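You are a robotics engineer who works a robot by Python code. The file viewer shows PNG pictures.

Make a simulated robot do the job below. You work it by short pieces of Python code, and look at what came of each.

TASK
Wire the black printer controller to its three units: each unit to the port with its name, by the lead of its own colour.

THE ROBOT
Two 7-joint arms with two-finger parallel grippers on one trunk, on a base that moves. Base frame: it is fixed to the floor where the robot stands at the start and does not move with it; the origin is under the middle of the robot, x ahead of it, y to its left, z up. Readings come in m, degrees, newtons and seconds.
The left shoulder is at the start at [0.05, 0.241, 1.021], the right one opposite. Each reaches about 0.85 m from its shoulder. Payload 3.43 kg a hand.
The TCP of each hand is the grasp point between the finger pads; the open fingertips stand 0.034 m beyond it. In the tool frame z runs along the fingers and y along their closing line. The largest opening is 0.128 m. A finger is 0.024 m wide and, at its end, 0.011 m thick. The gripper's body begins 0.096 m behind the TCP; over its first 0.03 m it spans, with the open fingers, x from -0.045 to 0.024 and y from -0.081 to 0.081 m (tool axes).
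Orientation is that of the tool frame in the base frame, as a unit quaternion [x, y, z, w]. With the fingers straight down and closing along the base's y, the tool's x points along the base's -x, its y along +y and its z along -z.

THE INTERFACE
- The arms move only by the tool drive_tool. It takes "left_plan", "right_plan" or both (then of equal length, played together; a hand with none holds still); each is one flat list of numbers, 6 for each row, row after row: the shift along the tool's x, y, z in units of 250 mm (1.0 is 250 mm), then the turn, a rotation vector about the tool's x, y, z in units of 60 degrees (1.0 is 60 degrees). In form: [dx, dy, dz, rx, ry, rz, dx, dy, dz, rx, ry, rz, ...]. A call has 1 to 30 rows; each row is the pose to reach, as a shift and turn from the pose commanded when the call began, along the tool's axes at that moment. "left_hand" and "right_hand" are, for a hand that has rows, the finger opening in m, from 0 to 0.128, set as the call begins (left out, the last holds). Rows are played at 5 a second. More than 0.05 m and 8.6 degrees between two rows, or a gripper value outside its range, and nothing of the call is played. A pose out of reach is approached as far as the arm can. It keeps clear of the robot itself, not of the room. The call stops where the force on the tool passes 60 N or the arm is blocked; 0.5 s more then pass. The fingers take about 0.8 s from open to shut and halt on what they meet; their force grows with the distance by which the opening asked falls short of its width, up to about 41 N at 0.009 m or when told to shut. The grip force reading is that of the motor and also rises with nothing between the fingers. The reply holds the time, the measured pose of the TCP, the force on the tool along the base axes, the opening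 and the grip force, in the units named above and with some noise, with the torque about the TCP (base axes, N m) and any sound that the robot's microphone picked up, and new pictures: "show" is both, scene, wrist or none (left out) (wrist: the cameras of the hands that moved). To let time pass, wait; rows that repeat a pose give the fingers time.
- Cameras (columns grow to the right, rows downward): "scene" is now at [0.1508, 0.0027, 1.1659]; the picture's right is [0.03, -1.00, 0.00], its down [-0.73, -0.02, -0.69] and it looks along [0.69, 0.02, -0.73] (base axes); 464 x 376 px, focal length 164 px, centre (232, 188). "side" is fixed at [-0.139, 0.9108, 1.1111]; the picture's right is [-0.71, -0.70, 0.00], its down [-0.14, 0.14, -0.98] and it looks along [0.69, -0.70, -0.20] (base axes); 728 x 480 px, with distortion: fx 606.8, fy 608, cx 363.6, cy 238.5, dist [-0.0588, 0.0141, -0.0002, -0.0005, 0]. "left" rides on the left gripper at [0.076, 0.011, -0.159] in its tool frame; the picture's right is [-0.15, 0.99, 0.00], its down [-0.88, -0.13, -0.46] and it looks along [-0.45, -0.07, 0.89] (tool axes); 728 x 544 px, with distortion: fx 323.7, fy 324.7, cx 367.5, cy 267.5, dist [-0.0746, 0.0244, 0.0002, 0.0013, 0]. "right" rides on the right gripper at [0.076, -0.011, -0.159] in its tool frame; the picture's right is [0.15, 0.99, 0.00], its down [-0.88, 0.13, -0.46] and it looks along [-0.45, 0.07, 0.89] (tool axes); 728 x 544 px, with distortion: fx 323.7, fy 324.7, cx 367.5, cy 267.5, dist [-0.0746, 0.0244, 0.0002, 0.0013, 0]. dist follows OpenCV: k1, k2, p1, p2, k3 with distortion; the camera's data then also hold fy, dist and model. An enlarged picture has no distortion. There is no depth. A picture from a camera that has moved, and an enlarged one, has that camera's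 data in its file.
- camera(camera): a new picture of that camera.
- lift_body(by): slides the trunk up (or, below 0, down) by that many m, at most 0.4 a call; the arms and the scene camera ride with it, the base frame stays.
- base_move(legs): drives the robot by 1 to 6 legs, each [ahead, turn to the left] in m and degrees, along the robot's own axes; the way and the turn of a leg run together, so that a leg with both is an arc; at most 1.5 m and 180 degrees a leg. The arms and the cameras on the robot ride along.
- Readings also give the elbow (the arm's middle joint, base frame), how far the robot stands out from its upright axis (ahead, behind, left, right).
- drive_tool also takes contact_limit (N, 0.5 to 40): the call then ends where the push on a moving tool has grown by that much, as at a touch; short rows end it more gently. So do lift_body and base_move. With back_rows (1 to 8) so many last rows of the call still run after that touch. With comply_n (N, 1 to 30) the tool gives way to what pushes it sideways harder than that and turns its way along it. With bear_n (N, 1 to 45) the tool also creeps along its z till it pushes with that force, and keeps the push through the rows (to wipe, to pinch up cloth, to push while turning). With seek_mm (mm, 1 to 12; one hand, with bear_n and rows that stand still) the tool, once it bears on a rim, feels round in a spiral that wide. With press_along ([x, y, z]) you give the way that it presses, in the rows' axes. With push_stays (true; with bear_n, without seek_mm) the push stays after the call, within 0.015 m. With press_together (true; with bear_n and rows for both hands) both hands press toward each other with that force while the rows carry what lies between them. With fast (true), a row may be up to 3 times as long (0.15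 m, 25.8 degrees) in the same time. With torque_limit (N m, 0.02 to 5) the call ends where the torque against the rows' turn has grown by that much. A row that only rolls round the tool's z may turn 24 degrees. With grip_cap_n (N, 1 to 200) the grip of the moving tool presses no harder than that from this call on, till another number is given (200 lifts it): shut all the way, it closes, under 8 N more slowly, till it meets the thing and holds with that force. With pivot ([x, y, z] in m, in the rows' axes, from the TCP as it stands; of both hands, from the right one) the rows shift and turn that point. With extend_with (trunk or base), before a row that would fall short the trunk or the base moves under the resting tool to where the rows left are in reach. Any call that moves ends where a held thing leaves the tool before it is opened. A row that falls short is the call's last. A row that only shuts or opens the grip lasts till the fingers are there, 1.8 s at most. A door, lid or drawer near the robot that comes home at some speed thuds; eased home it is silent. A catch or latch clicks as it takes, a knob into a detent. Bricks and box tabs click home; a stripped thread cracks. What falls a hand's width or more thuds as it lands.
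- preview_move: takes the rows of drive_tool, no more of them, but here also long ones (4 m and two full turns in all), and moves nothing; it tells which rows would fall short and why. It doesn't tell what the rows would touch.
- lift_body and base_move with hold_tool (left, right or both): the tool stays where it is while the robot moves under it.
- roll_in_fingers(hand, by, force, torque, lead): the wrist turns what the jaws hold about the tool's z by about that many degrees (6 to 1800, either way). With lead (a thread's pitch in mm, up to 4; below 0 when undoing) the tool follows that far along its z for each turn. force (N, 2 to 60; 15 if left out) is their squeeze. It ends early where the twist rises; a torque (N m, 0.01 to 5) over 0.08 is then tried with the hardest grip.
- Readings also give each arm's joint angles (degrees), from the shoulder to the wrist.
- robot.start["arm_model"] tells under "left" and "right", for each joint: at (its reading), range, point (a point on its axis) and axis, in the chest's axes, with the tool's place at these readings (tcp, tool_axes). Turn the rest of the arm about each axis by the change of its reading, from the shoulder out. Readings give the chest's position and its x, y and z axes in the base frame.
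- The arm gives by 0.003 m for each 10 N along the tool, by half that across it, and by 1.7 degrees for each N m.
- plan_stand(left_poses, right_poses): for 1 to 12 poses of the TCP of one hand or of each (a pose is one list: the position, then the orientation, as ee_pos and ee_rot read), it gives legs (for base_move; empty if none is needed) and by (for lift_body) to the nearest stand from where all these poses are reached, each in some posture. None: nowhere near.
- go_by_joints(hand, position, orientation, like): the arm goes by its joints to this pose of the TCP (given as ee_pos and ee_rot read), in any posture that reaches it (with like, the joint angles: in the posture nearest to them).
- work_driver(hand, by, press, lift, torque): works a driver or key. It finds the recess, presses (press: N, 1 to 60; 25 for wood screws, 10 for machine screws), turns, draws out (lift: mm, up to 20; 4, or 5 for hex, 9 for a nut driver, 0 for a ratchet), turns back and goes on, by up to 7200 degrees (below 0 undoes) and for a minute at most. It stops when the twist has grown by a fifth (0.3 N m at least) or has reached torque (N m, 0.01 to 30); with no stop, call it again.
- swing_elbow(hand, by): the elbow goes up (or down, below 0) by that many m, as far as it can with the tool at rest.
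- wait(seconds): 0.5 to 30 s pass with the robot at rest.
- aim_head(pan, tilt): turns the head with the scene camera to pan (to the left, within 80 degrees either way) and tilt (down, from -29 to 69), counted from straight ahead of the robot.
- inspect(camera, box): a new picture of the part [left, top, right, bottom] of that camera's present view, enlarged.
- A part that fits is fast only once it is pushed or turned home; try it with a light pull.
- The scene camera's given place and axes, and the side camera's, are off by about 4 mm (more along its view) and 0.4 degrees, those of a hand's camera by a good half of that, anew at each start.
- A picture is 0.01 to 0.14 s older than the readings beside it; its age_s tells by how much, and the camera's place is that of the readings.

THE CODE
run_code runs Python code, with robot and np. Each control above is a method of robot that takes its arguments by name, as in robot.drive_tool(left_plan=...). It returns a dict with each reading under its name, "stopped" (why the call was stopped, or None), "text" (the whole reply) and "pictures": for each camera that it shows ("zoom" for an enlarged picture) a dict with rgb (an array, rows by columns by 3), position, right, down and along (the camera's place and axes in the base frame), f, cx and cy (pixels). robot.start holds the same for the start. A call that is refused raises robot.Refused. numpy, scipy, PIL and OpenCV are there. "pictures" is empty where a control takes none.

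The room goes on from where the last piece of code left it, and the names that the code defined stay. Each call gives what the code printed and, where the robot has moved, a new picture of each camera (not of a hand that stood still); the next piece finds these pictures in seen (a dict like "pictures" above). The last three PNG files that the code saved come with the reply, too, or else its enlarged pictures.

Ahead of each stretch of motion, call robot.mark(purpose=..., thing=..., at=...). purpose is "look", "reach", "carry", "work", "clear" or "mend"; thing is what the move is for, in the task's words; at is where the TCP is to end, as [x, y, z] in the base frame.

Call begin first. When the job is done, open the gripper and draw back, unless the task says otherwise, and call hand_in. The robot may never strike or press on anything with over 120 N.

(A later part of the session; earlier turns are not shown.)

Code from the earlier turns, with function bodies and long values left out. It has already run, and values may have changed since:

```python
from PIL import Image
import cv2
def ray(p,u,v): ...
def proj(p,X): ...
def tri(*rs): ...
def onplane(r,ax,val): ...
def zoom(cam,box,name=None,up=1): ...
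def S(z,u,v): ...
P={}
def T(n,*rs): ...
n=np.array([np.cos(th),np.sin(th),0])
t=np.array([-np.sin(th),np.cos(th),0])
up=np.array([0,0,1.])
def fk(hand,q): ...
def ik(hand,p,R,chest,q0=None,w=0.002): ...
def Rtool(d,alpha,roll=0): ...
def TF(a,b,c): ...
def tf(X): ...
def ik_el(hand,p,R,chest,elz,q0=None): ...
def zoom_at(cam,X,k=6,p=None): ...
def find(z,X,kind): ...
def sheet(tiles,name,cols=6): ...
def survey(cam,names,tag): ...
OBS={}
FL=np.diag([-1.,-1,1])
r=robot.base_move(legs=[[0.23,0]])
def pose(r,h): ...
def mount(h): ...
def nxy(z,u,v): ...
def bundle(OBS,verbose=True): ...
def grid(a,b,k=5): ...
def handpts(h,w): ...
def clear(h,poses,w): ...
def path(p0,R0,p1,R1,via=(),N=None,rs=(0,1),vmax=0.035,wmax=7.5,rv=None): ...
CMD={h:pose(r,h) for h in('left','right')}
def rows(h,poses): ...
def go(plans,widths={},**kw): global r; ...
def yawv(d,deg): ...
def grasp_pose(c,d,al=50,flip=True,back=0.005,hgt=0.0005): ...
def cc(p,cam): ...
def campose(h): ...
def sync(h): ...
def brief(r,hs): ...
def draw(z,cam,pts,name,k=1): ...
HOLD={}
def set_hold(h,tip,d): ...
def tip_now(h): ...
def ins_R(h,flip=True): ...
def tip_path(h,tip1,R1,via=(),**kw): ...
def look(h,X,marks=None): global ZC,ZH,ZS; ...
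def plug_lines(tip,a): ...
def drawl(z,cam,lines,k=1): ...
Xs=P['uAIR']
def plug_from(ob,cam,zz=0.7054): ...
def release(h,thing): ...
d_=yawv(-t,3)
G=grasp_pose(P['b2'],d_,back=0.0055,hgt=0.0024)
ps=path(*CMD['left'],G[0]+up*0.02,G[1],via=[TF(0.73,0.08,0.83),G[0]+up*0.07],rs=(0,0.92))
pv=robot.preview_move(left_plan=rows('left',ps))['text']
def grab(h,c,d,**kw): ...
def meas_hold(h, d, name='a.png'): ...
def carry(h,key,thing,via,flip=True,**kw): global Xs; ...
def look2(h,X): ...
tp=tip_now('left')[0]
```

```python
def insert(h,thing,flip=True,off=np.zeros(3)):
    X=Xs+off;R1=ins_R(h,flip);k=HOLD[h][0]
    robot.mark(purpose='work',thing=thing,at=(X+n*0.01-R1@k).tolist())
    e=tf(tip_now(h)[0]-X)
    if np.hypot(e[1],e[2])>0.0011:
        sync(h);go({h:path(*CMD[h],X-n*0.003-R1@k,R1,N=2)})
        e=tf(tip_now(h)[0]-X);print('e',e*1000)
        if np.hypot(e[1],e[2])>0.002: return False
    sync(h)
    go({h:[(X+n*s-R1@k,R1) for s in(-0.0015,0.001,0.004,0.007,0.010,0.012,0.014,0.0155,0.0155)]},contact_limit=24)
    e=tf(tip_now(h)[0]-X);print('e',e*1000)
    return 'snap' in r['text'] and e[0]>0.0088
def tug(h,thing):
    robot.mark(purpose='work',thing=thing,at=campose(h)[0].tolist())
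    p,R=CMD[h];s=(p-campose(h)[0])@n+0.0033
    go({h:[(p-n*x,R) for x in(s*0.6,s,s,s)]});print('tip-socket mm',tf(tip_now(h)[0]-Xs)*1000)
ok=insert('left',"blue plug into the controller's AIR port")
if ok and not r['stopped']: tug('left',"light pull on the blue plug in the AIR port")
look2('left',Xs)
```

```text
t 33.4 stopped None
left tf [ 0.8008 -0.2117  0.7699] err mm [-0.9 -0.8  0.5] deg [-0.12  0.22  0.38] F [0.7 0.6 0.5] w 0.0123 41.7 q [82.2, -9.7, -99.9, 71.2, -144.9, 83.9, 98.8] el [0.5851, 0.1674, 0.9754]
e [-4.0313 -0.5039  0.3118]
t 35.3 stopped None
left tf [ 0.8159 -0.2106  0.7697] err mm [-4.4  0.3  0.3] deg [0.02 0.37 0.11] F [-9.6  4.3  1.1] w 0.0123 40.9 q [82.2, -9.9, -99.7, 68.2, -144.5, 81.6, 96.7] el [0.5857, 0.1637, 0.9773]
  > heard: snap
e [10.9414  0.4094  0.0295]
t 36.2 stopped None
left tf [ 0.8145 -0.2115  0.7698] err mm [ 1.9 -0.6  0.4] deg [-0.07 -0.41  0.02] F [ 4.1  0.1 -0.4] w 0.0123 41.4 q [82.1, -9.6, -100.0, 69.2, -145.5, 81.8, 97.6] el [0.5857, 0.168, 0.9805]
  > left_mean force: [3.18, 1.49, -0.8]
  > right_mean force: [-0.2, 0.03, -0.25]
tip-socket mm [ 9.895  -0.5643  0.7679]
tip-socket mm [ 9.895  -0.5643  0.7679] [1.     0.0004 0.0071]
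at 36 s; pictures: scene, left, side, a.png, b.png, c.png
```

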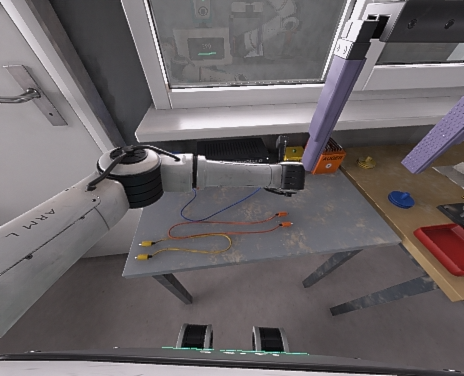

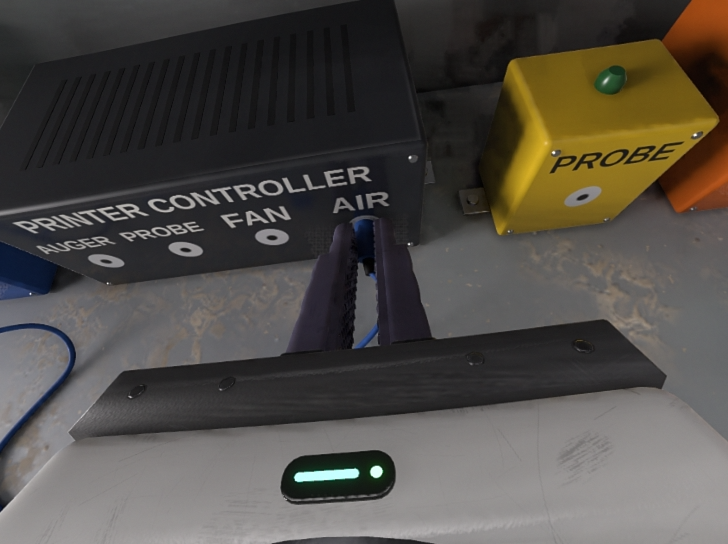

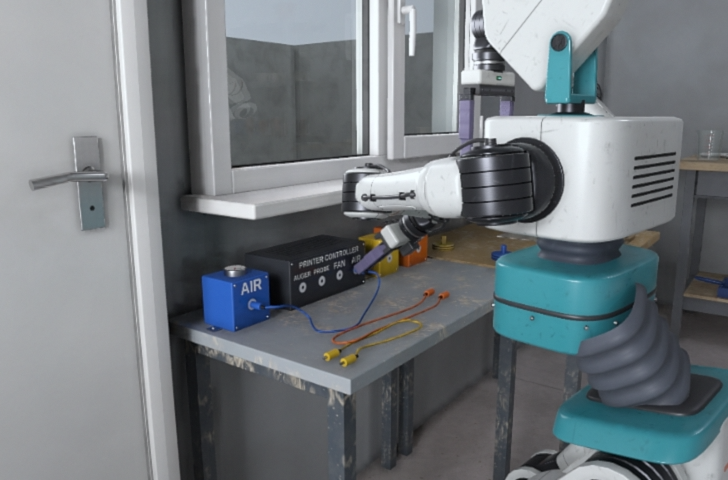

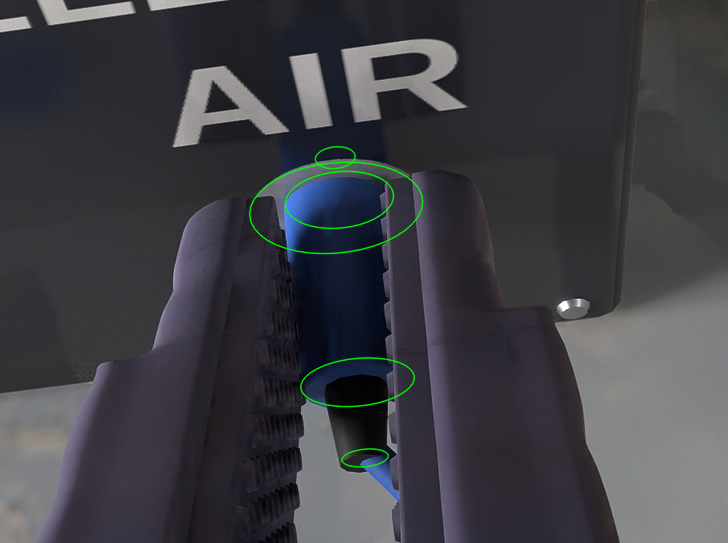

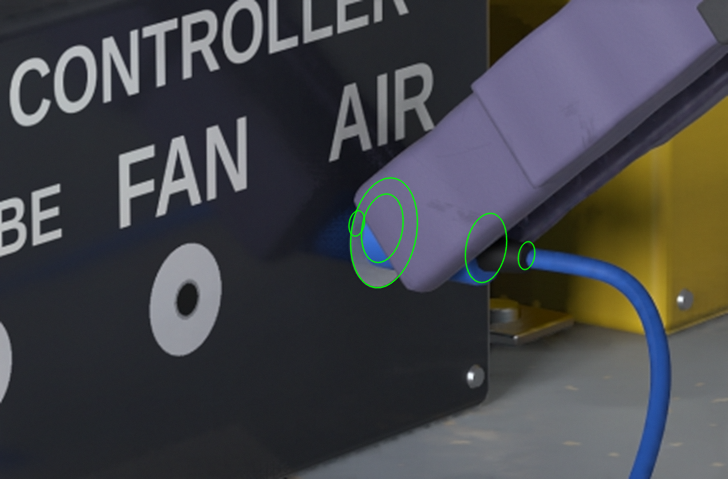

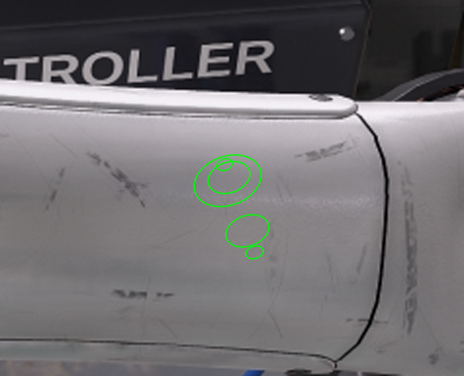

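```python
def reach(h,key,d,thing,via,flip=True,al=50,w=None,do_sync=False,**kw):
    global G
    if do_sync: sync(h)
    G=grasp_pose(P[key],d,al=al,flip=flip,back=0.005,hgt=0.0024)
    ps=path(*CMD[h],G[0]+up*0.02,G[1],via=list(via)+[G[0]+up*0.07],**{**dict(rs=(0,0.92)),**kw})
    cl=clear(h,ps,0.03);print(len(ps),cl);pv=robot.preview_move(**{h+'_plan':rows(h,ps)})['text'];print(pv)
    if pv.startswith('every') and all(v[0]>0.012 for v in cl.values()):
        robot.mark(purpose='reach',thing=thing,at=G[0].tolist());go({h:ps},{h:w} if w else {})
        o,tl=survey(h,[key],9)
        for k_,ob in o.items(): print(k_,tf(plug_from(ob,h)),tf(P[k_[2]]))
        zoom(h,[300,195,440,300],'a.png')
release('left',"blue plug in the controller's AIR port")
Image.fromarray(zoom_at('side',P['cAIR'],10)['rgb']).save('b.png')
reach('left','o1',yawv(-t,1),'orange lead, first plug',[TF(0.74,-0.215,0.815)])
```

```text
t 37.9 stopped None
left tf [ 0.7903 -0.2143  0.7986] err mm [-1.7 -3.4  1.2] deg [ 0.2  -0.56 -0.  ] F [0.6 0.  0.4] w 0.028 0.0 q [84.7, -9.5, -98.1, 74.7, -143.7, 87.5, 98.4] el [0.5862, 0.1682, 0.992]
18 {('fing', 'ctrl'): (np.float64(0.0308), 0)}
every row is in reach
t 41.9 stopped None
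left tf [ 0.6741 -0.2336  0.753 ] err mm [ 0.  -0.4  1.4] deg [ 0.17 -0.1   0.05] F [-0.2  0.4 -0.6] w 0.028 0.0 q [112.9, -1.4, -143.7, 93.2, -104.5, -13.6, 37.8] el [0.5802, 0.2178, 1.1264]
(9, 'left', 'o1') [ 0.6753 -0.2562  0.7054] [ 0.6745 -0.2565  0.7054]
at 42 s; pictures: scene, left, side, b.png, a.png
```

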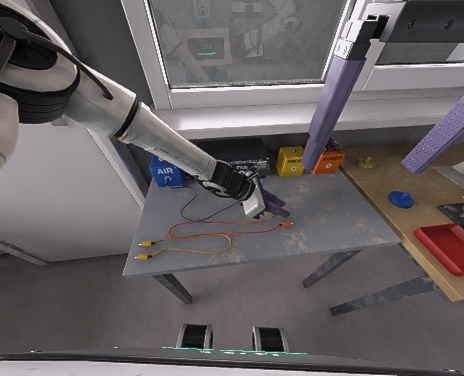

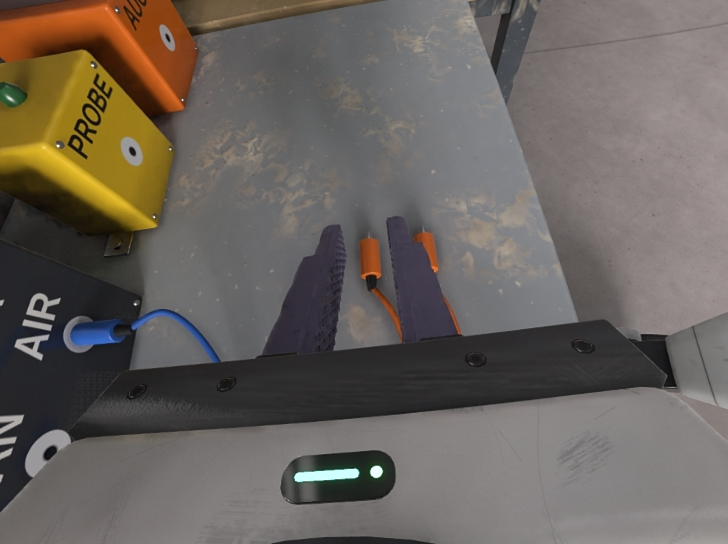

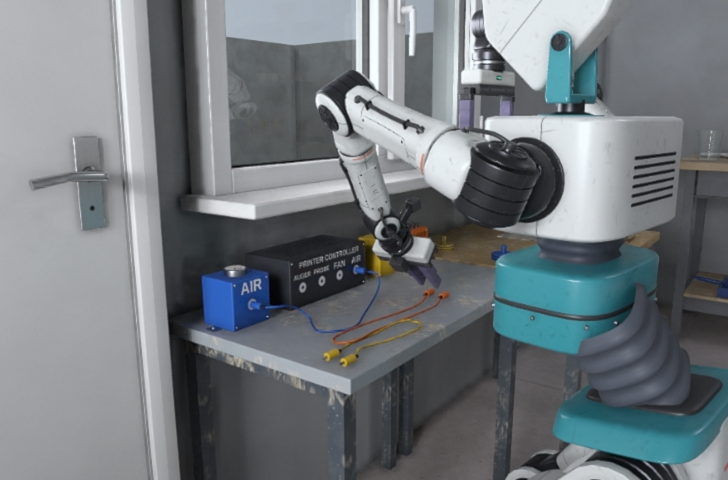

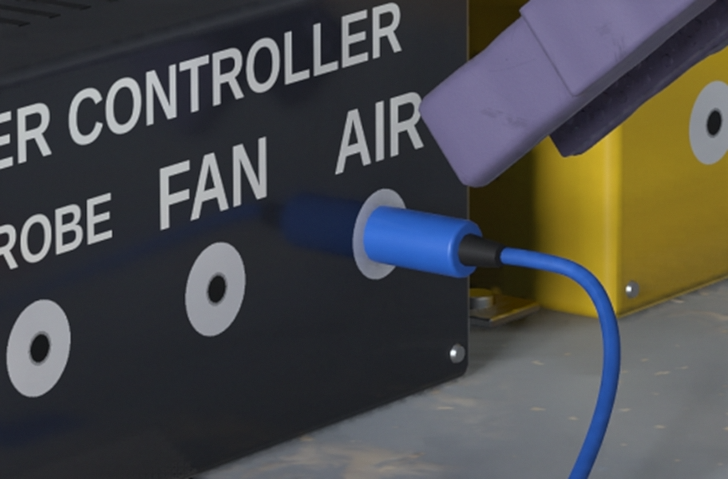

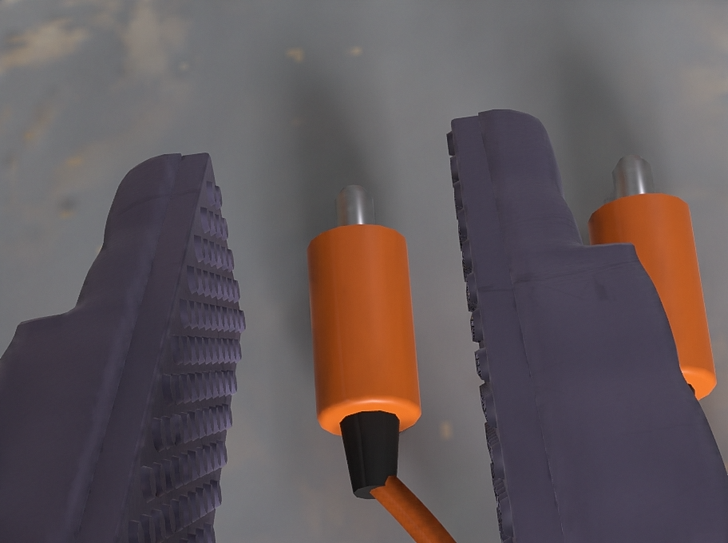

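```python
d_=yawv(-t,1)
if grab('left',TF(0.675,-0.256,0.7054),d_,back=0.0055,hgt=0.0024): meas_hold('left',d_)
tp=tip_now('left')[0];sync('left')
via=[tp+up*0.07,TF(0.72,-0.10,0.785),P['cAUGER']-n*0.07+up*0.004]
ps=tip_path('left',P['cAUGER']-n*0.007,ins_R('left'),via=via,rs=(0.05,0.95),vmax=0.03)
print(robot.preview_move(left_plan=rows('left',ps))['text'])
```

```text
t 43.3 stopped None
left tf [ 0.674  -0.2334  0.7316] err mm [-0.6 -1.2 -0.1] deg [-0.08 -0.15  0.01] F [-0.3  0.8  2.3] w 0.0281 0.7 q [107.7, 1.2, -141.1, 91.8, -108.2, -10.7, 36.5] el [0.5867, 0.2319, 1.0999]
t 44.2 stopped None
left tf [ 0.6754 -0.2321  0.733 ] err mm [0.8 0.  1.6] deg [-0.31 -0.06  0.11] F [ 1.9 -1.6  2.9] w 0.0122 41.1 q [107.4, 1.6, -140.9, 91.7, -108.2, -10.8, 35.9] el [0.587, 0.2341, 1.0996]
  > left_mean force: [0.79, -0.04, 3.72]
  > right_mean force: [0.14, 0.11, 0.03]
front at 0.013399999999999971
(array([0.0101, 0.    , 0.0554]), array([0.6376, 0.    , 0.7704]))
every row is in reach
at 44 s; pictures: scene, left, side, a.png
```

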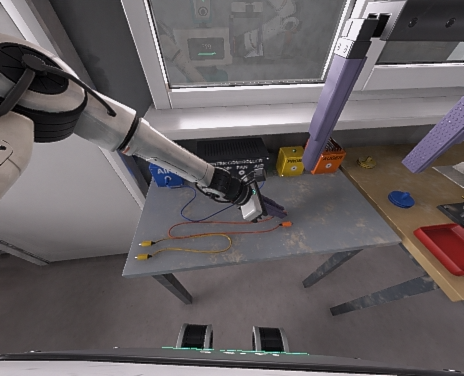

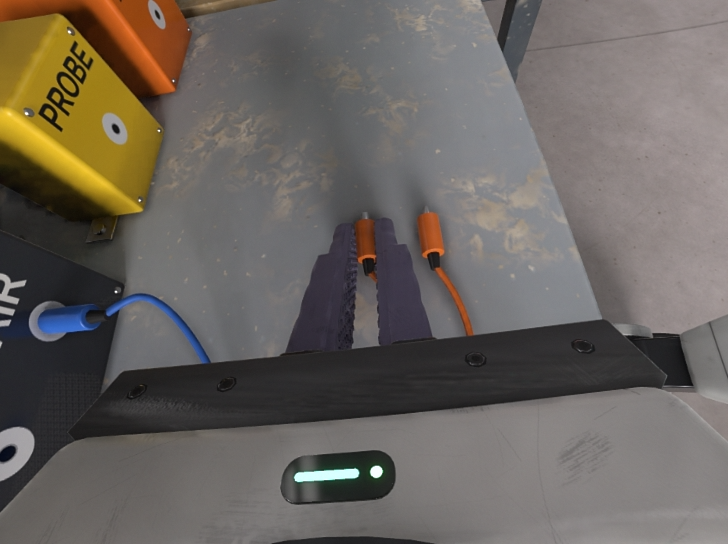

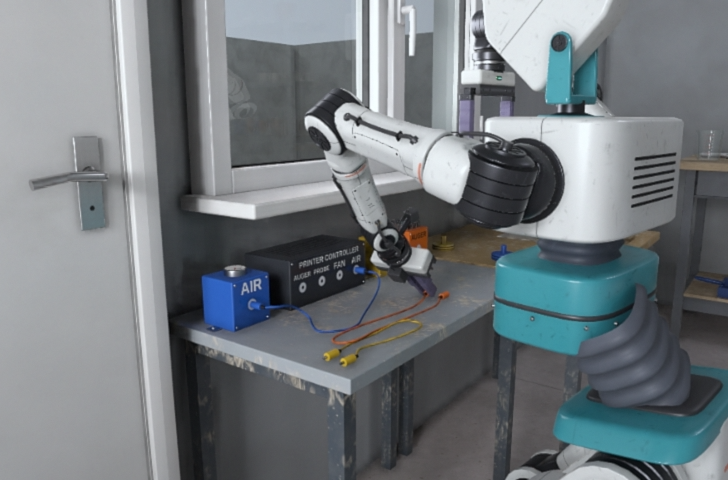

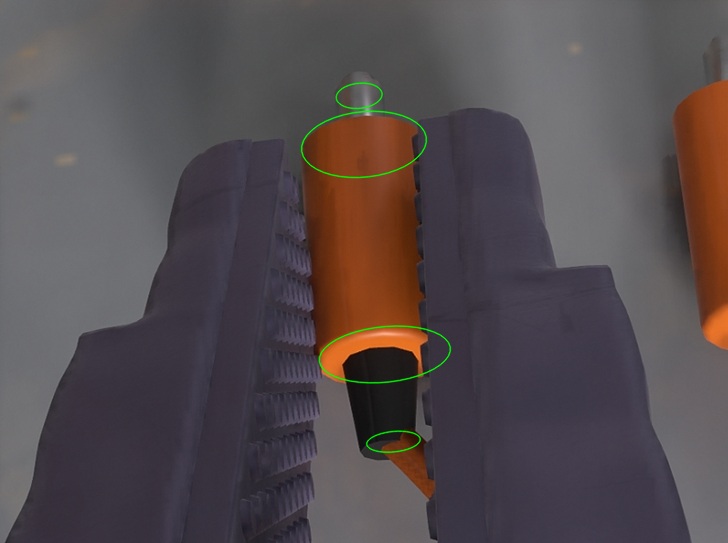

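```python
def meas_hold(h,name='a.png',al=50):
    p,R=campose(h);z=zoom(h,[305,200,426,290]);cz=cc(z,h);A=np.radians(al)
    a=R@np.array([np.cos(A),0,np.sin(A)]);w=R@np.array([np.sin(A),0,-np.cos(A)])
    c=p+R@np.array([-0.012,0,0.034])+w*0.0046+a*0.006
    hsv=cv2.cvtColor(cv2.GaussianBlur(z['rgb'],(0,0),1),cv2.COLOR_RGB2HSV)
    ss=np.arange(-0.004,0.025,0.0001);sat=np.array([hsv[int(v),int(u),1] for u,v in(proj(cz,c+a*s+w*0.007) for s in ss)])
    i=np.argmax(sat<0.65*np.median(sat[:30]));print('front ahead of low corner',ss[i]+0.006)
    set_hold(h,c+a*(ss[i]+0.0092),a)
    Image.fromarray(drawl(z,h,plug_lines(*tip_now(h)))).save(name);print(HOLD[h])
meas_hold('left')
carry('left','cAUGER',"orange lead, first plug to the controller's AUGER port",via)
```

```text
front ahead of low corner 0.020099999999999972
(array([0.0104, 0.    , 0.0535]), array([0.6428, 0.    , 0.766 ]))
20 {('fing', 'ctrl'): (np.float64(0.0215), 19)}
every row is in reach
t 48.5 stopped None
left tf [ 0.8012 -0.0183  0.7667] err mm [ 2.7  0.7 -2.7] deg [ 0.37 -0.24 -0.39] F [ 1.1 -0.8 -0.1] w 0.0122 41.2 q [76.1, 27.5, -94.2, 109.6, -155.5, 87.7, 95.1] el [0.5675, 0.3641, 0.9531]
tip-socket mm [-4.1812  0.4965 -2.5422] [ 1.     -0.0069  0.0041]
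at 49 s; pictures: scene, left, side, a.png, b.png, c.png
```

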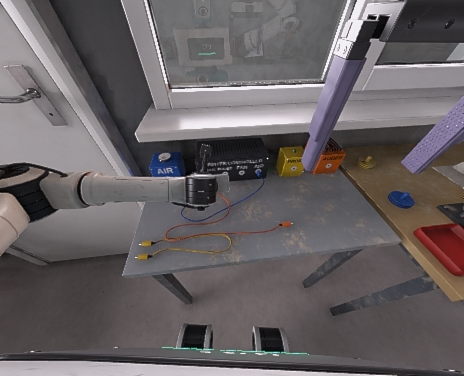

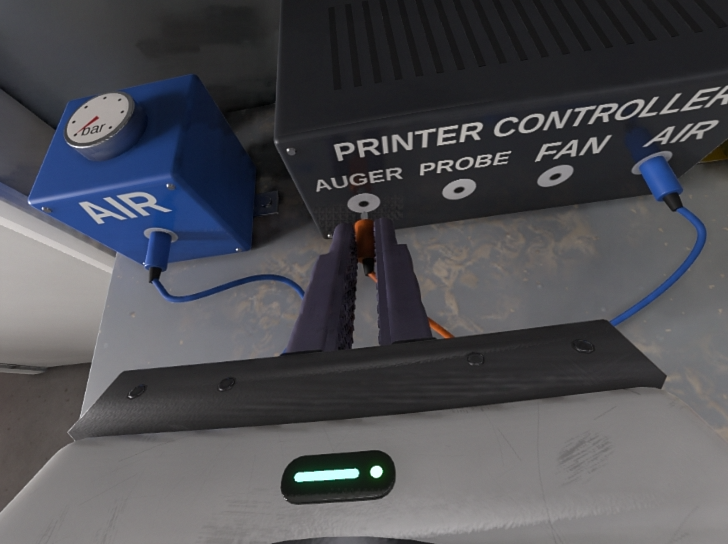

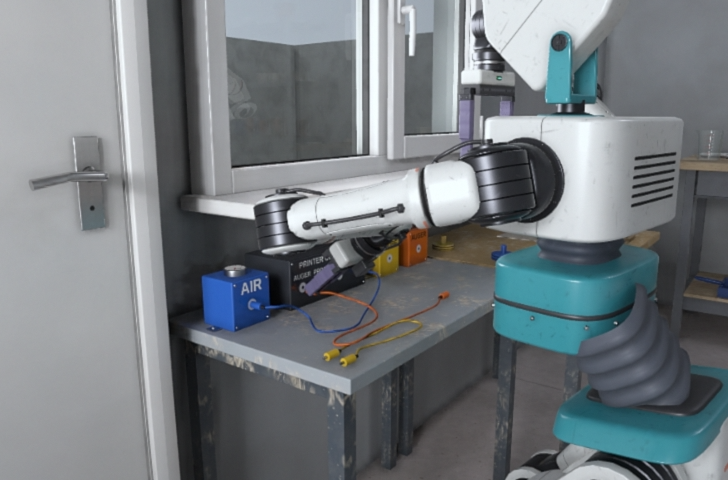

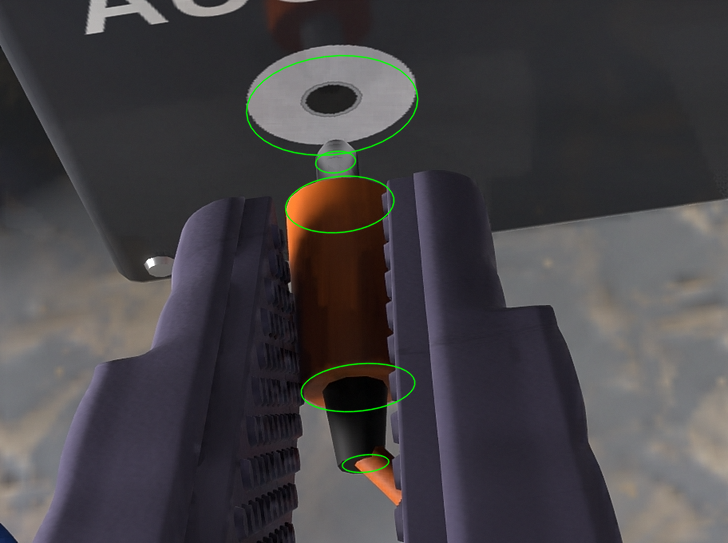

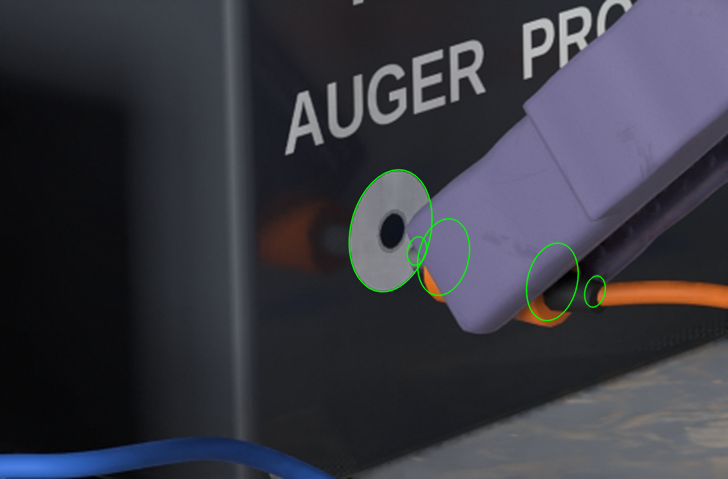

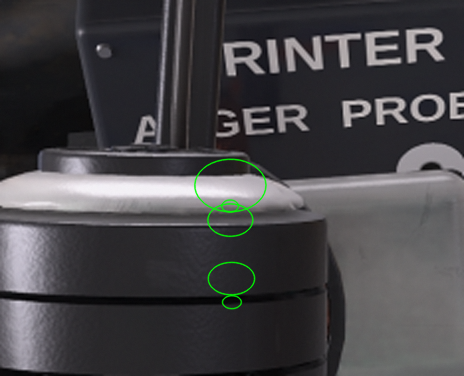

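```python
def insert(h,thing,flip=True,off=np.zeros(3)):
    X=Xs+off;R1=ins_R(h,flip);k=HOLD[h][0]
    robot.mark(purpose='work',thing=thing,at=(X+n*0.01-R1@k).tolist())
    sync(h)
    go({h:[(X+n*s-R1@k,R1) for s in(-0.004,-0.002,0.0005,0.0035,0.007,0.010,0.012,0.014,0.0155,0.0155)]},contact_limit=24)
    e=tf(tip_now(h)[0]-Xs);print('e',e*1000)
    return 'snap' in r['text'] and e[0]>0.0085
ok=insert('left',"orange plug into the controller's AUGER port",off=up*0.0008+n*0.0008)
if ok and not r['stopped']: tug('left',"light pull on the orange plug in the AUGER port")
look2('left',Xs)
```

```text
t 50.7 stopped None
left tf [ 0.8141 -0.02    0.7709] err mm [-7.7 -1.   0.6] deg [-0.01  0.99  0.01] F [-9.6  0.8  0.5] w 0.0122 40.9 q [76.8, 27.2, -92.7, 106.4, -152.9, 85.7, 92.9] el [0.5661, 0.3613, 0.956]
  > heard: snap
e [ 8.1118 -1.0318  0.6243]
tip-socket mm [ 8.1118 -1.0318  0.6243] [ 0.9999  0.0001 -0.0173]
at 51 s; pictures: scene, left, side, a.png, b.png, c.png
```

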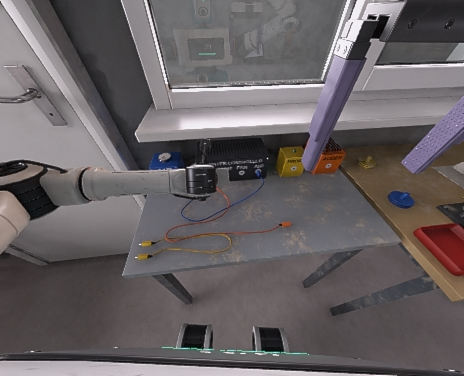

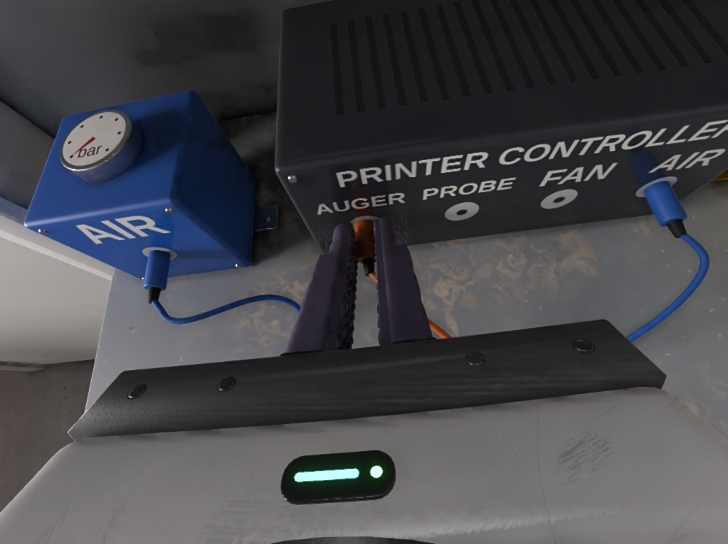

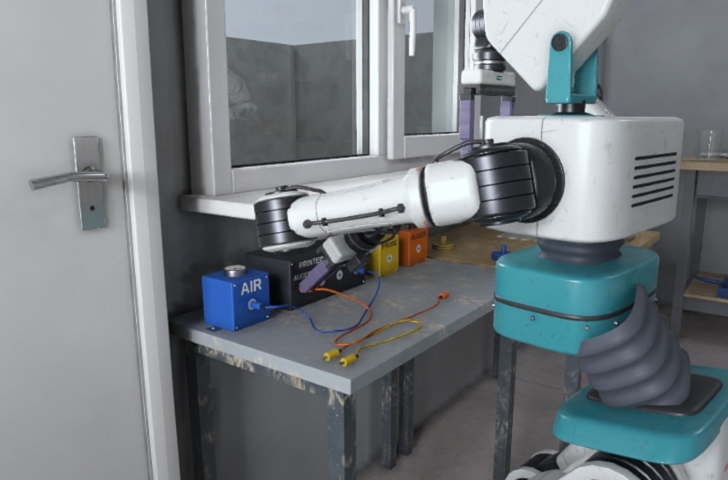

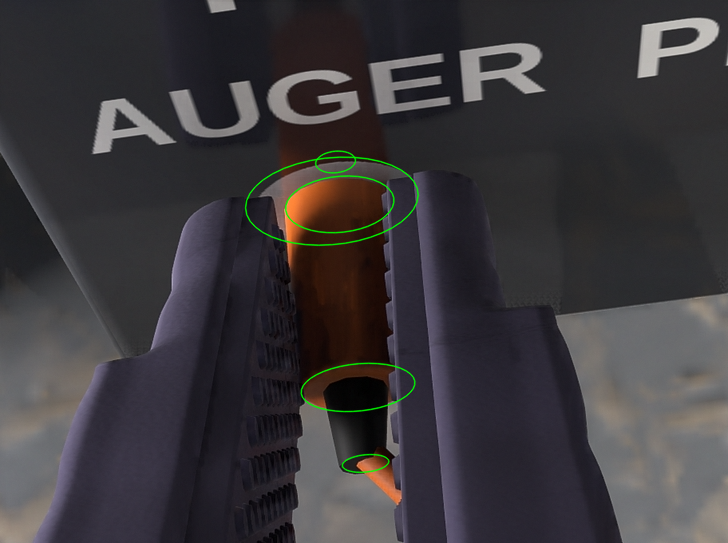

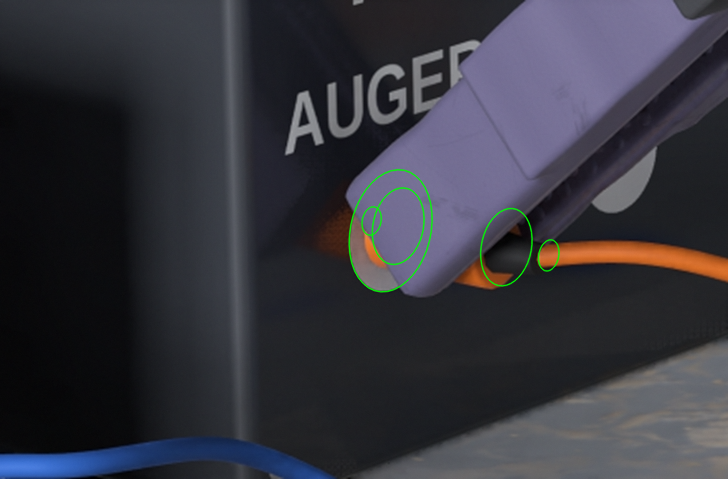

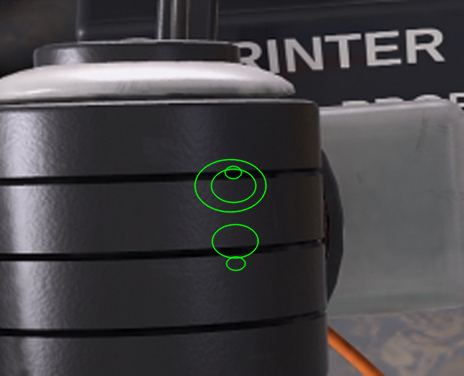

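```python
def tug(h,thing):
    robot.mark(purpose='work',thing=thing,at=campose(h)[0].tolist())
    F=-np.array(r[h+'_wrist_force'])@n
    p,R=CMD[h];s=0.0038+max(F,0)*0.00042
    go({h:[(p-n*x,R) for x in(s*0.6,s,s,s)]});print('tip-socket mm',tf(tip_now(h)[0]-Xs)*1000)
tug('left',"light pull on the orange plug in the AUGER port")
o,tl=survey('scene',['o2','y1','y2'],4);sheet(tl,'a.png')
for k_,ob in o.items(): print(k_,tf(plug_from(ob,'scene')),tf(P[k_[2]]))
zoom('scene',[125,150,305,285],'b.png',2)
sync('right')
for al in(40,45,50):
  for flip in(False,True):
    G=grasp_pose(P['o2'],yawv(-t,6),al=al,flip=flip,hgt=0.0024)
    Ri=Rtool(n,al);pi=P['uAUGER']-n*0.02-up*0.0046-Ri@np.array([.012,0,.034]);Ri=Ri@FL if flip else Ri
    p0,R0=CMD['right']
    if flip:
        mid=[(p0*0.5+G[0]*0.5,Rtool(yawv(n,140),0))]
    else: mid=[]
    print(al,flip,robot.preview_move(right_plan=rows('right',mid+[(G[0]+up*0.05,G[1]),G,(G[0]+up*0.04,G[1]),(pi,Ri)]))['text'])
    if flip:
        mid=[(p0*0.5+G[0]*0.5,Rtool(yawv(n,-140),0))]
        print(al,'flip cw',robot.preview_move(right_plan=rows('right',mid+[(G[0]+up*0.05,G[1]),G,(G[0]+up*0.04,G[1]),(pi,Ri)]))['text'])
```

```text
t 51.8 stopped None
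left tf [ 0.8138 -0.0183  0.7699] err mm [-0.2  0.6 -0.3] deg [0.02 0.25 0.19] F [ 4.3  0.8 -1.2] w 0.0122 41.2 q [76.5, 27.0, -93.0, 106.8, -154.2, 86.2, 93.6] el [0.5659, 0.3619, 0.9545]
  > left_mean force: [1.49, 1.25, -0.91]
  > right_mean force: [-0.14, -0.12, -0.18]
tip-socket mm [8.173  0.7883 0.2575]
(4, 'scene', 'o2') [ 0.6356 -0.2561  0.7054] [ 0.6355 -0.2561  0.7053]
(4, 'scene', 'y1') [0.6211 0.1667 0.7054] [0.6211 0.1661 0.7054]
(4, 'scene', 'y2') [0.5833 0.1677 0.7054] [0.5831 0.1676 0.7054]
40 False right hand would fall short: row 2 (row 2: the arm would meet the other arm; short by 0.03 m and 0.0 degrees; another posture of the arm reaches the last pose; with extend_with the robot looks for a place from which the rows are in reach)
40 True right hand would fall short: row 1, 2, 3, 4, 5 (row 1: joint 6, 7 at its end (1 is at the shoulder); short by 0.083 m and 74.0 degrees; another posture of the arm reaches the last pose; with extend_with the robot looks for a place from which the rows are in reach)
40 flip cw right hand would fall short: row 2, 3, 4, 5 (row 2: joint 7 at its end (1 is at the shoulder); short by 0.015 m and 30.0 degrees; another posture of the arm reaches the last pose; with extend_with the robot looks for a place from which the rows are in reach)
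45 False right hand would fall short: row 1, 2, 3 (row 1: the arm would meet the other arm; short by 0.011 m and 3.0 degrees; another posture of the arm reaches the last pose; with extend_with the robot looks for a place from which the rows are in reach)
45 True right hand would fall short: row 1, 2, 3, 4, 5 (row 1: joint 6, 7 at its end (1 is at the shoulder); short by 0.084 m and 74.0 degrees; another posture of the arm reaches the last pose; with extend_with the robot looks for a place from which the rows are in reach)
45 flip cw right hand would fall short: row 2, 3, 4, 5 (row 2: joint 6, 7 at its end (1 is at the shoulder); short by 0.015 m and 29.0 degrees; another posture of the arm reaches the last pose; with extend_with the robot looks for a place from which the rows are in reach)
50 False right hand would fall short: row 1, 2, 3, 4 (row 1: the arm would meet the other arm; short by 0.024 m and 7.0 degrees; another posture of the arm reaches the last pose; with extend_with the robot looks for a place from which the rows are in reach)
50 True right hand would fall short: row 1, 2, 3, 4, 5 (row 1: joint 6, 7 at its end (1 is at the shoulder); short by 0.084 m and 74.0 degrees; another posture of the arm reaches the last pose; with extend_with the robot looks for a place from which the rows are in reach)
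50 flip cw right hand would fall short: row 2, 3, 4, 5 (row 2: the arm would meet the other arm; short by 0.019 m and 38.0 degrees; another posture of the arm reaches the last pose; with extend_with the robot looks for a place from which the rows are in reach)
at 52 s; pictures: scene, side, a.png, b.png
```

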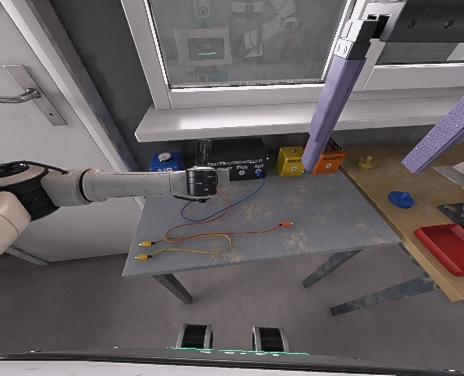

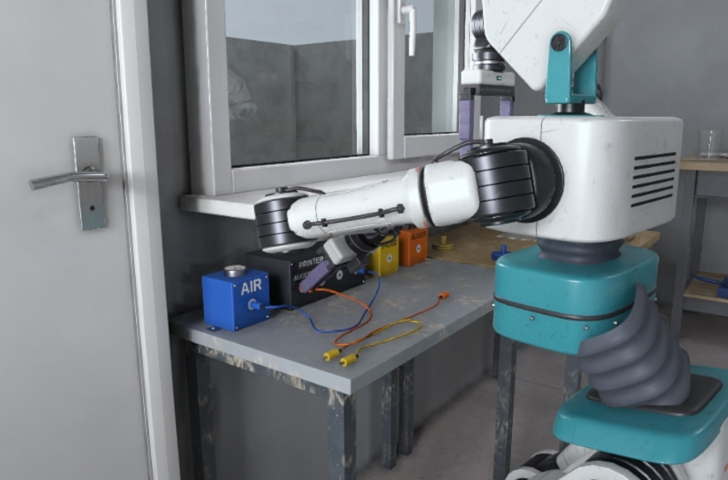

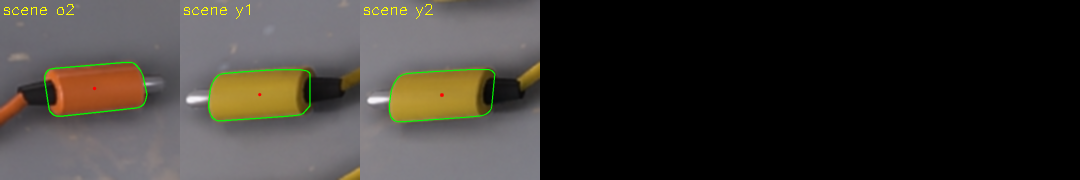

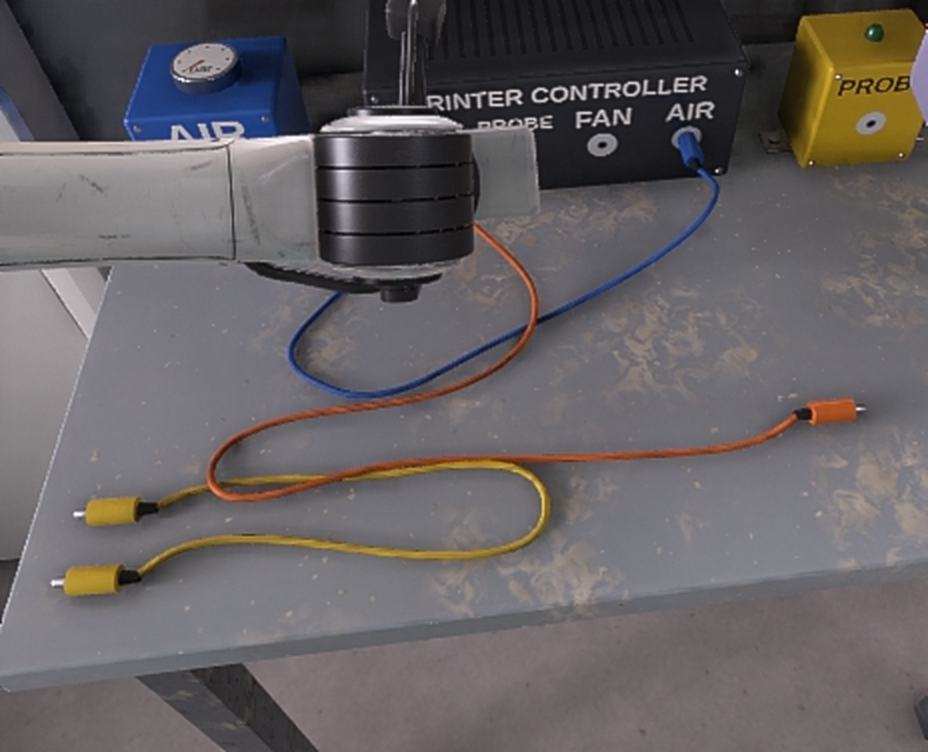

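```python
p,R=CMD['left'];p0=p+n*0.0015;park=np.array([0.64,0.32,0.98]);Rp=Rtool(yawv(n,-10),12)@FL
ps=[(p0,R)]*3+path(p0,R,park,Rp,via=[p0+up*0.07-n*0.055,TF(0.68,0.08,0.86)],rs=(0.25,1))
cl=clear('left',ps[4:],0.03);print(len(ps),cl);pv=robot.preview_move(left_plan=rows('left',ps))['text'];print(pv)
if pv.startswith('every') and all(v[0]>0.02 for k_,v in cl.items() if k_[0]!='fing'):
    robot.mark(purpose='clear',thing="orange plug in the controller's AUGER port",at=park.tolist())
    go({'left':ps},{'left':0.028})
    Image.fromarray(zoom_at('side',P['cAUGER'],10)['rgb']).save('b.png')
    sync('right')
    for al in(40,45,50):
        G=grasp_pose(P['o2'],yawv(-t,3),al=al,flip=False,hgt=0.0024)
        Ri=Rtool(n,al);pi=P['uAUGER']-n*0.015-up*0.0046-Ri@np.array([.012,0,.034])
        print(al,robot.preview_move(right_plan=rows('right',[(G[0]+up*0.05,G[1]),G,(G[0]+up*0.03,G[1]),(pi,Ri)]))['text'])
```

```text
18 {('fing', 'ctrl'): (np.float64(0.0179), 0)}
every row is in reach
t 55.9 stopped None
left tf [0.6802 0.2251 0.9825] err mm [ 1.1 -0.4  2.5] deg [-0.2   0.08 -0.01] F [ 0.2 -0.4 -0.9] w 0.0285 0.0 q [103.5, 67.0, -67.8, 113.5, -79.1, 111.0, 47.4] el [0.42, 0.5192, 1.0627]
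40 every row is in reach
45 every row is in reach
50 every row is in reach
at 56 s; pictures: scene, left, side, b.png
```

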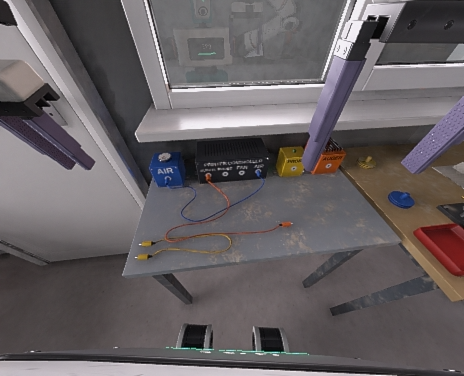

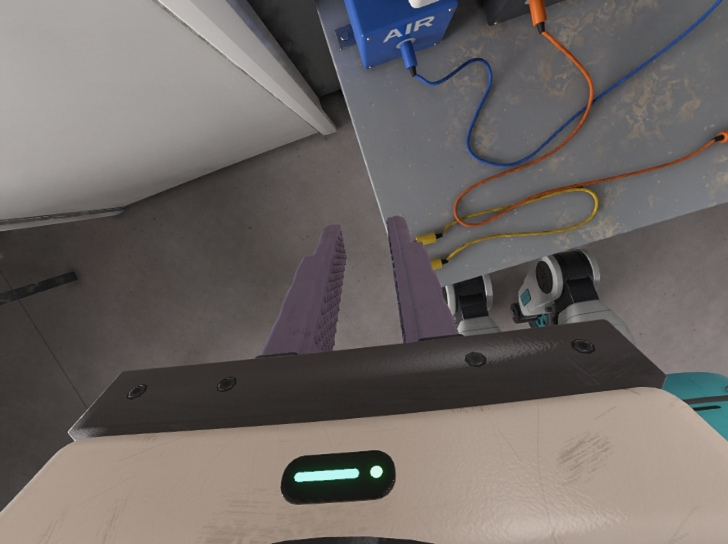

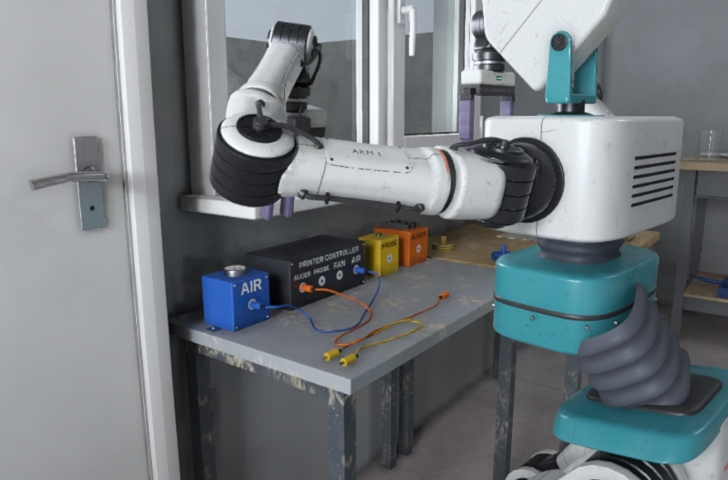

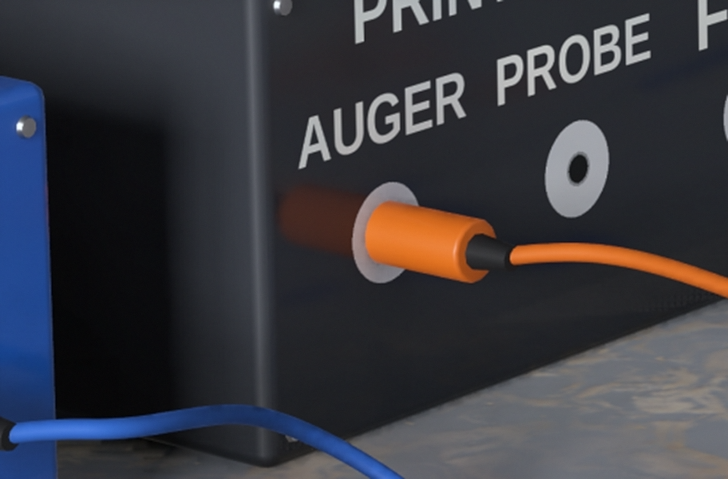

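```python
d_=yawv(-t,2)
reach('right','o2',d_,'orange lead, second plug',[],flip=False,al=48,w=0.028,do_sync=True,rs=(0.05,0.95))
```

```text
18 {}
every row is in reach
t 59.7 stopped None
right tf [ 0.6331 -0.2327  0.7514] err mm [-1.6  1.2 -0.9] deg [-0.23  0.05 -0.21] F [ 1.3 -0.3  0. ] w 0.0277 0.1 q [101.4, -2.1, -123.9, 91.2, -88.1, 103.3, -12.3] el [0.5895, -0.2164, 1.0706]
(9, 'right', 'o2') [ 0.6359 -0.2638  0.7054] [ 0.6355 -0.2561  0.7053]
at 60 s; pictures: scene, right, side, a.png
```

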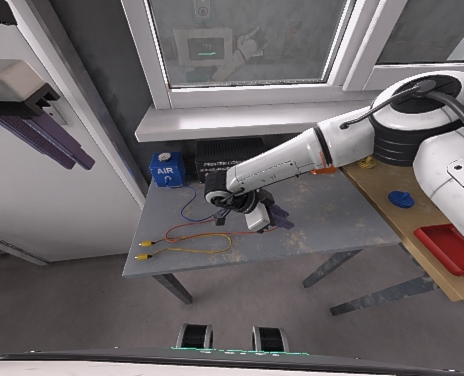

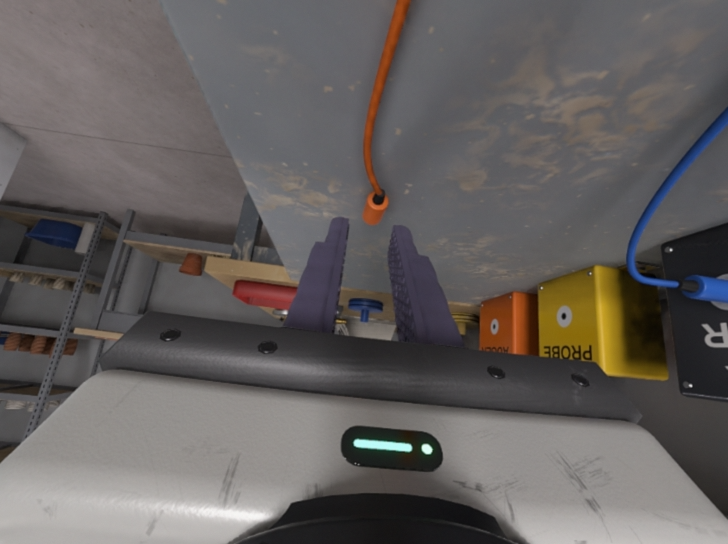

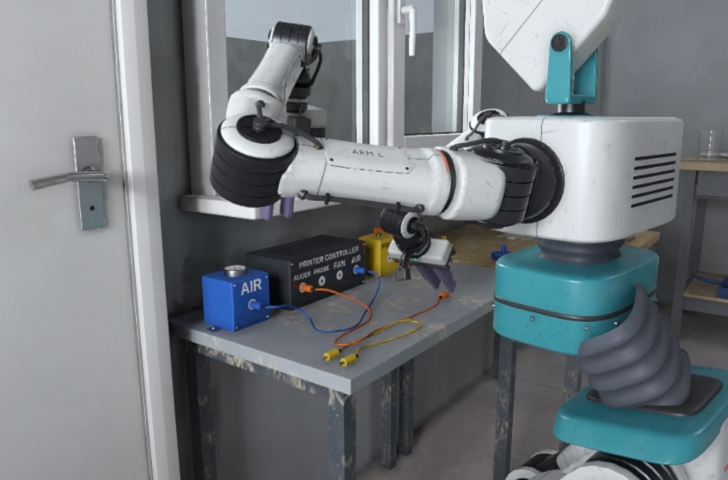

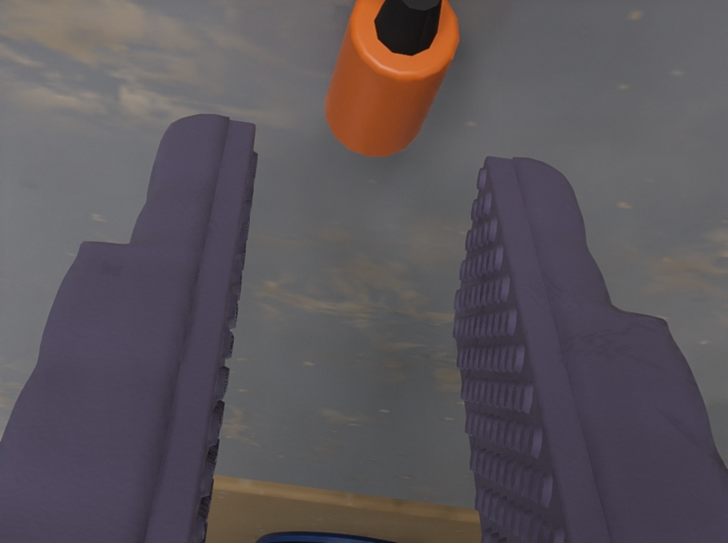

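```python
o,tl=survey('right',['o2','uPROBE','uAUGER'],6);sheet(tl,'c.png');OBS.update(o)
CAL,VW,X=bundle(OBS);P.update(X)
p,R=campose('right');print(tf(p),tf(pose(r,'right')[0]))
pts=[p+R@np.array([a*.012,b*.014,.034]) for a in(-1,1) for b in(-1,1)]+[P['o2']]
draw(zoom_at('side',P['o2']+up*.02,10),'side',pts,'a.png');draw(zoom_at('scene',P['o2']+up*.02,8),'scene',pts,'b.png',2)
```

```text
rms 0.49455959924329873 2.443688810080121
scene [-0.301  -1.0222  3.7347] [-0.1913  0.1282  0.1123]
side [-2.5033  2.7109  2.9469] [ 0.1225 -0.0681  0.1115]
left [ 1.0513 -0.7403  0.4548] [-0.0132 -0.0364 -0.301 ]
right [-0.9319 -0.4809 -6.7201] [0.0979 0.0082 0.155 ]
(0, 'left') [-0.45  0.13  0.11] [-0.02 -0.06  0.  ]
(0, 'scene') [-0.05 -0.12 -0.14] [-0. -0.  0.]
(1, 'left') [-0.34  0.4  -0.16] [-0.01 -0.01 -0.03]
(1, 'right') [-0.17 -0.31 -0.08] [ 0.04 -0.01 -0.01]
(1, 'scene') [0.04 0.09 0.18] [-0.01  0.01  0.  ]
(2, 'left') [ 0.19  0.09 -0.42] [-0.    0.03 -0.01]
(3, 'left') [ 0.05 -0.22  0.06] [ 0.01  0.   -0.01]
(6, 'right') [ 0.2  -0.67 -0.71] [0.02 0.02 0.03]
b1 [ 0.7977 -0.0336  0.7066] [ 0.7847 -0.147   0.7066] [0.0005 0.0004 0.0006]
b2 [ 0.7594 -0.0403  0.7067] [ 0.7459 -0.1482  0.7067] [0.0005 0.0004 0.0006]
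cAIR [ 0.8743 -0.0874  0.744 ] [ 0.8529 -0.2113  0.744 ] [0.0005 0.0005 0.0006]
cAUGER [0.8469 0.1027 0.744 ] [ 0.8528 -0.0191  0.744 ] [0.0005 0.0004 0.0006]
cFAN [ 0.8652 -0.024   0.744 ] [ 0.853  -0.1472  0.744 ] [0.0005 0.0004 0.0006]
cPROBE [0.8561 0.0393 0.744 ] [ 0.8529 -0.0832  0.744 ] [0.0005 0.0004 0.0006]
o1 [ 0.7039 -0.158   0.7065] [ 0.6742 -0.2568  0.7065] [0.0004 0.0005 0.0006]
o2 [ 0.6653 -0.1632  0.7066] [ 0.6352 -0.2564  0.7066] [0.0004 0.0005 0.0006]
uAIR [0.8255 0.2503 0.7441] [0.8528 0.13   0.7441] [0.0005 0.0004 0.0006]
uAUGER [ 0.9158 -0.3736  0.744 ] [ 0.8532 -0.5004  0.744 ] [0.0008 0.0009 0.0006]
uPROBE [ 0.8949 -0.23    0.7441] [ 0.853  -0.3553  0.7441] [0.0006 0.0006 0.0006]
y1 [0.5907 0.2527 0.7066] [0.6207 0.1659 0.7066] [0.0004 0.0004 0.0007]
y2 [0.5528 0.2488 0.7066] [0.5827 0.1674 0.7066] [0.0004 0.0004 0.0007]
[ 0.6331 -0.2327  0.7514] [ 0.6326 -0.2329  0.7518]
at 60 s; pictures: c.png, a.png, b.png
```

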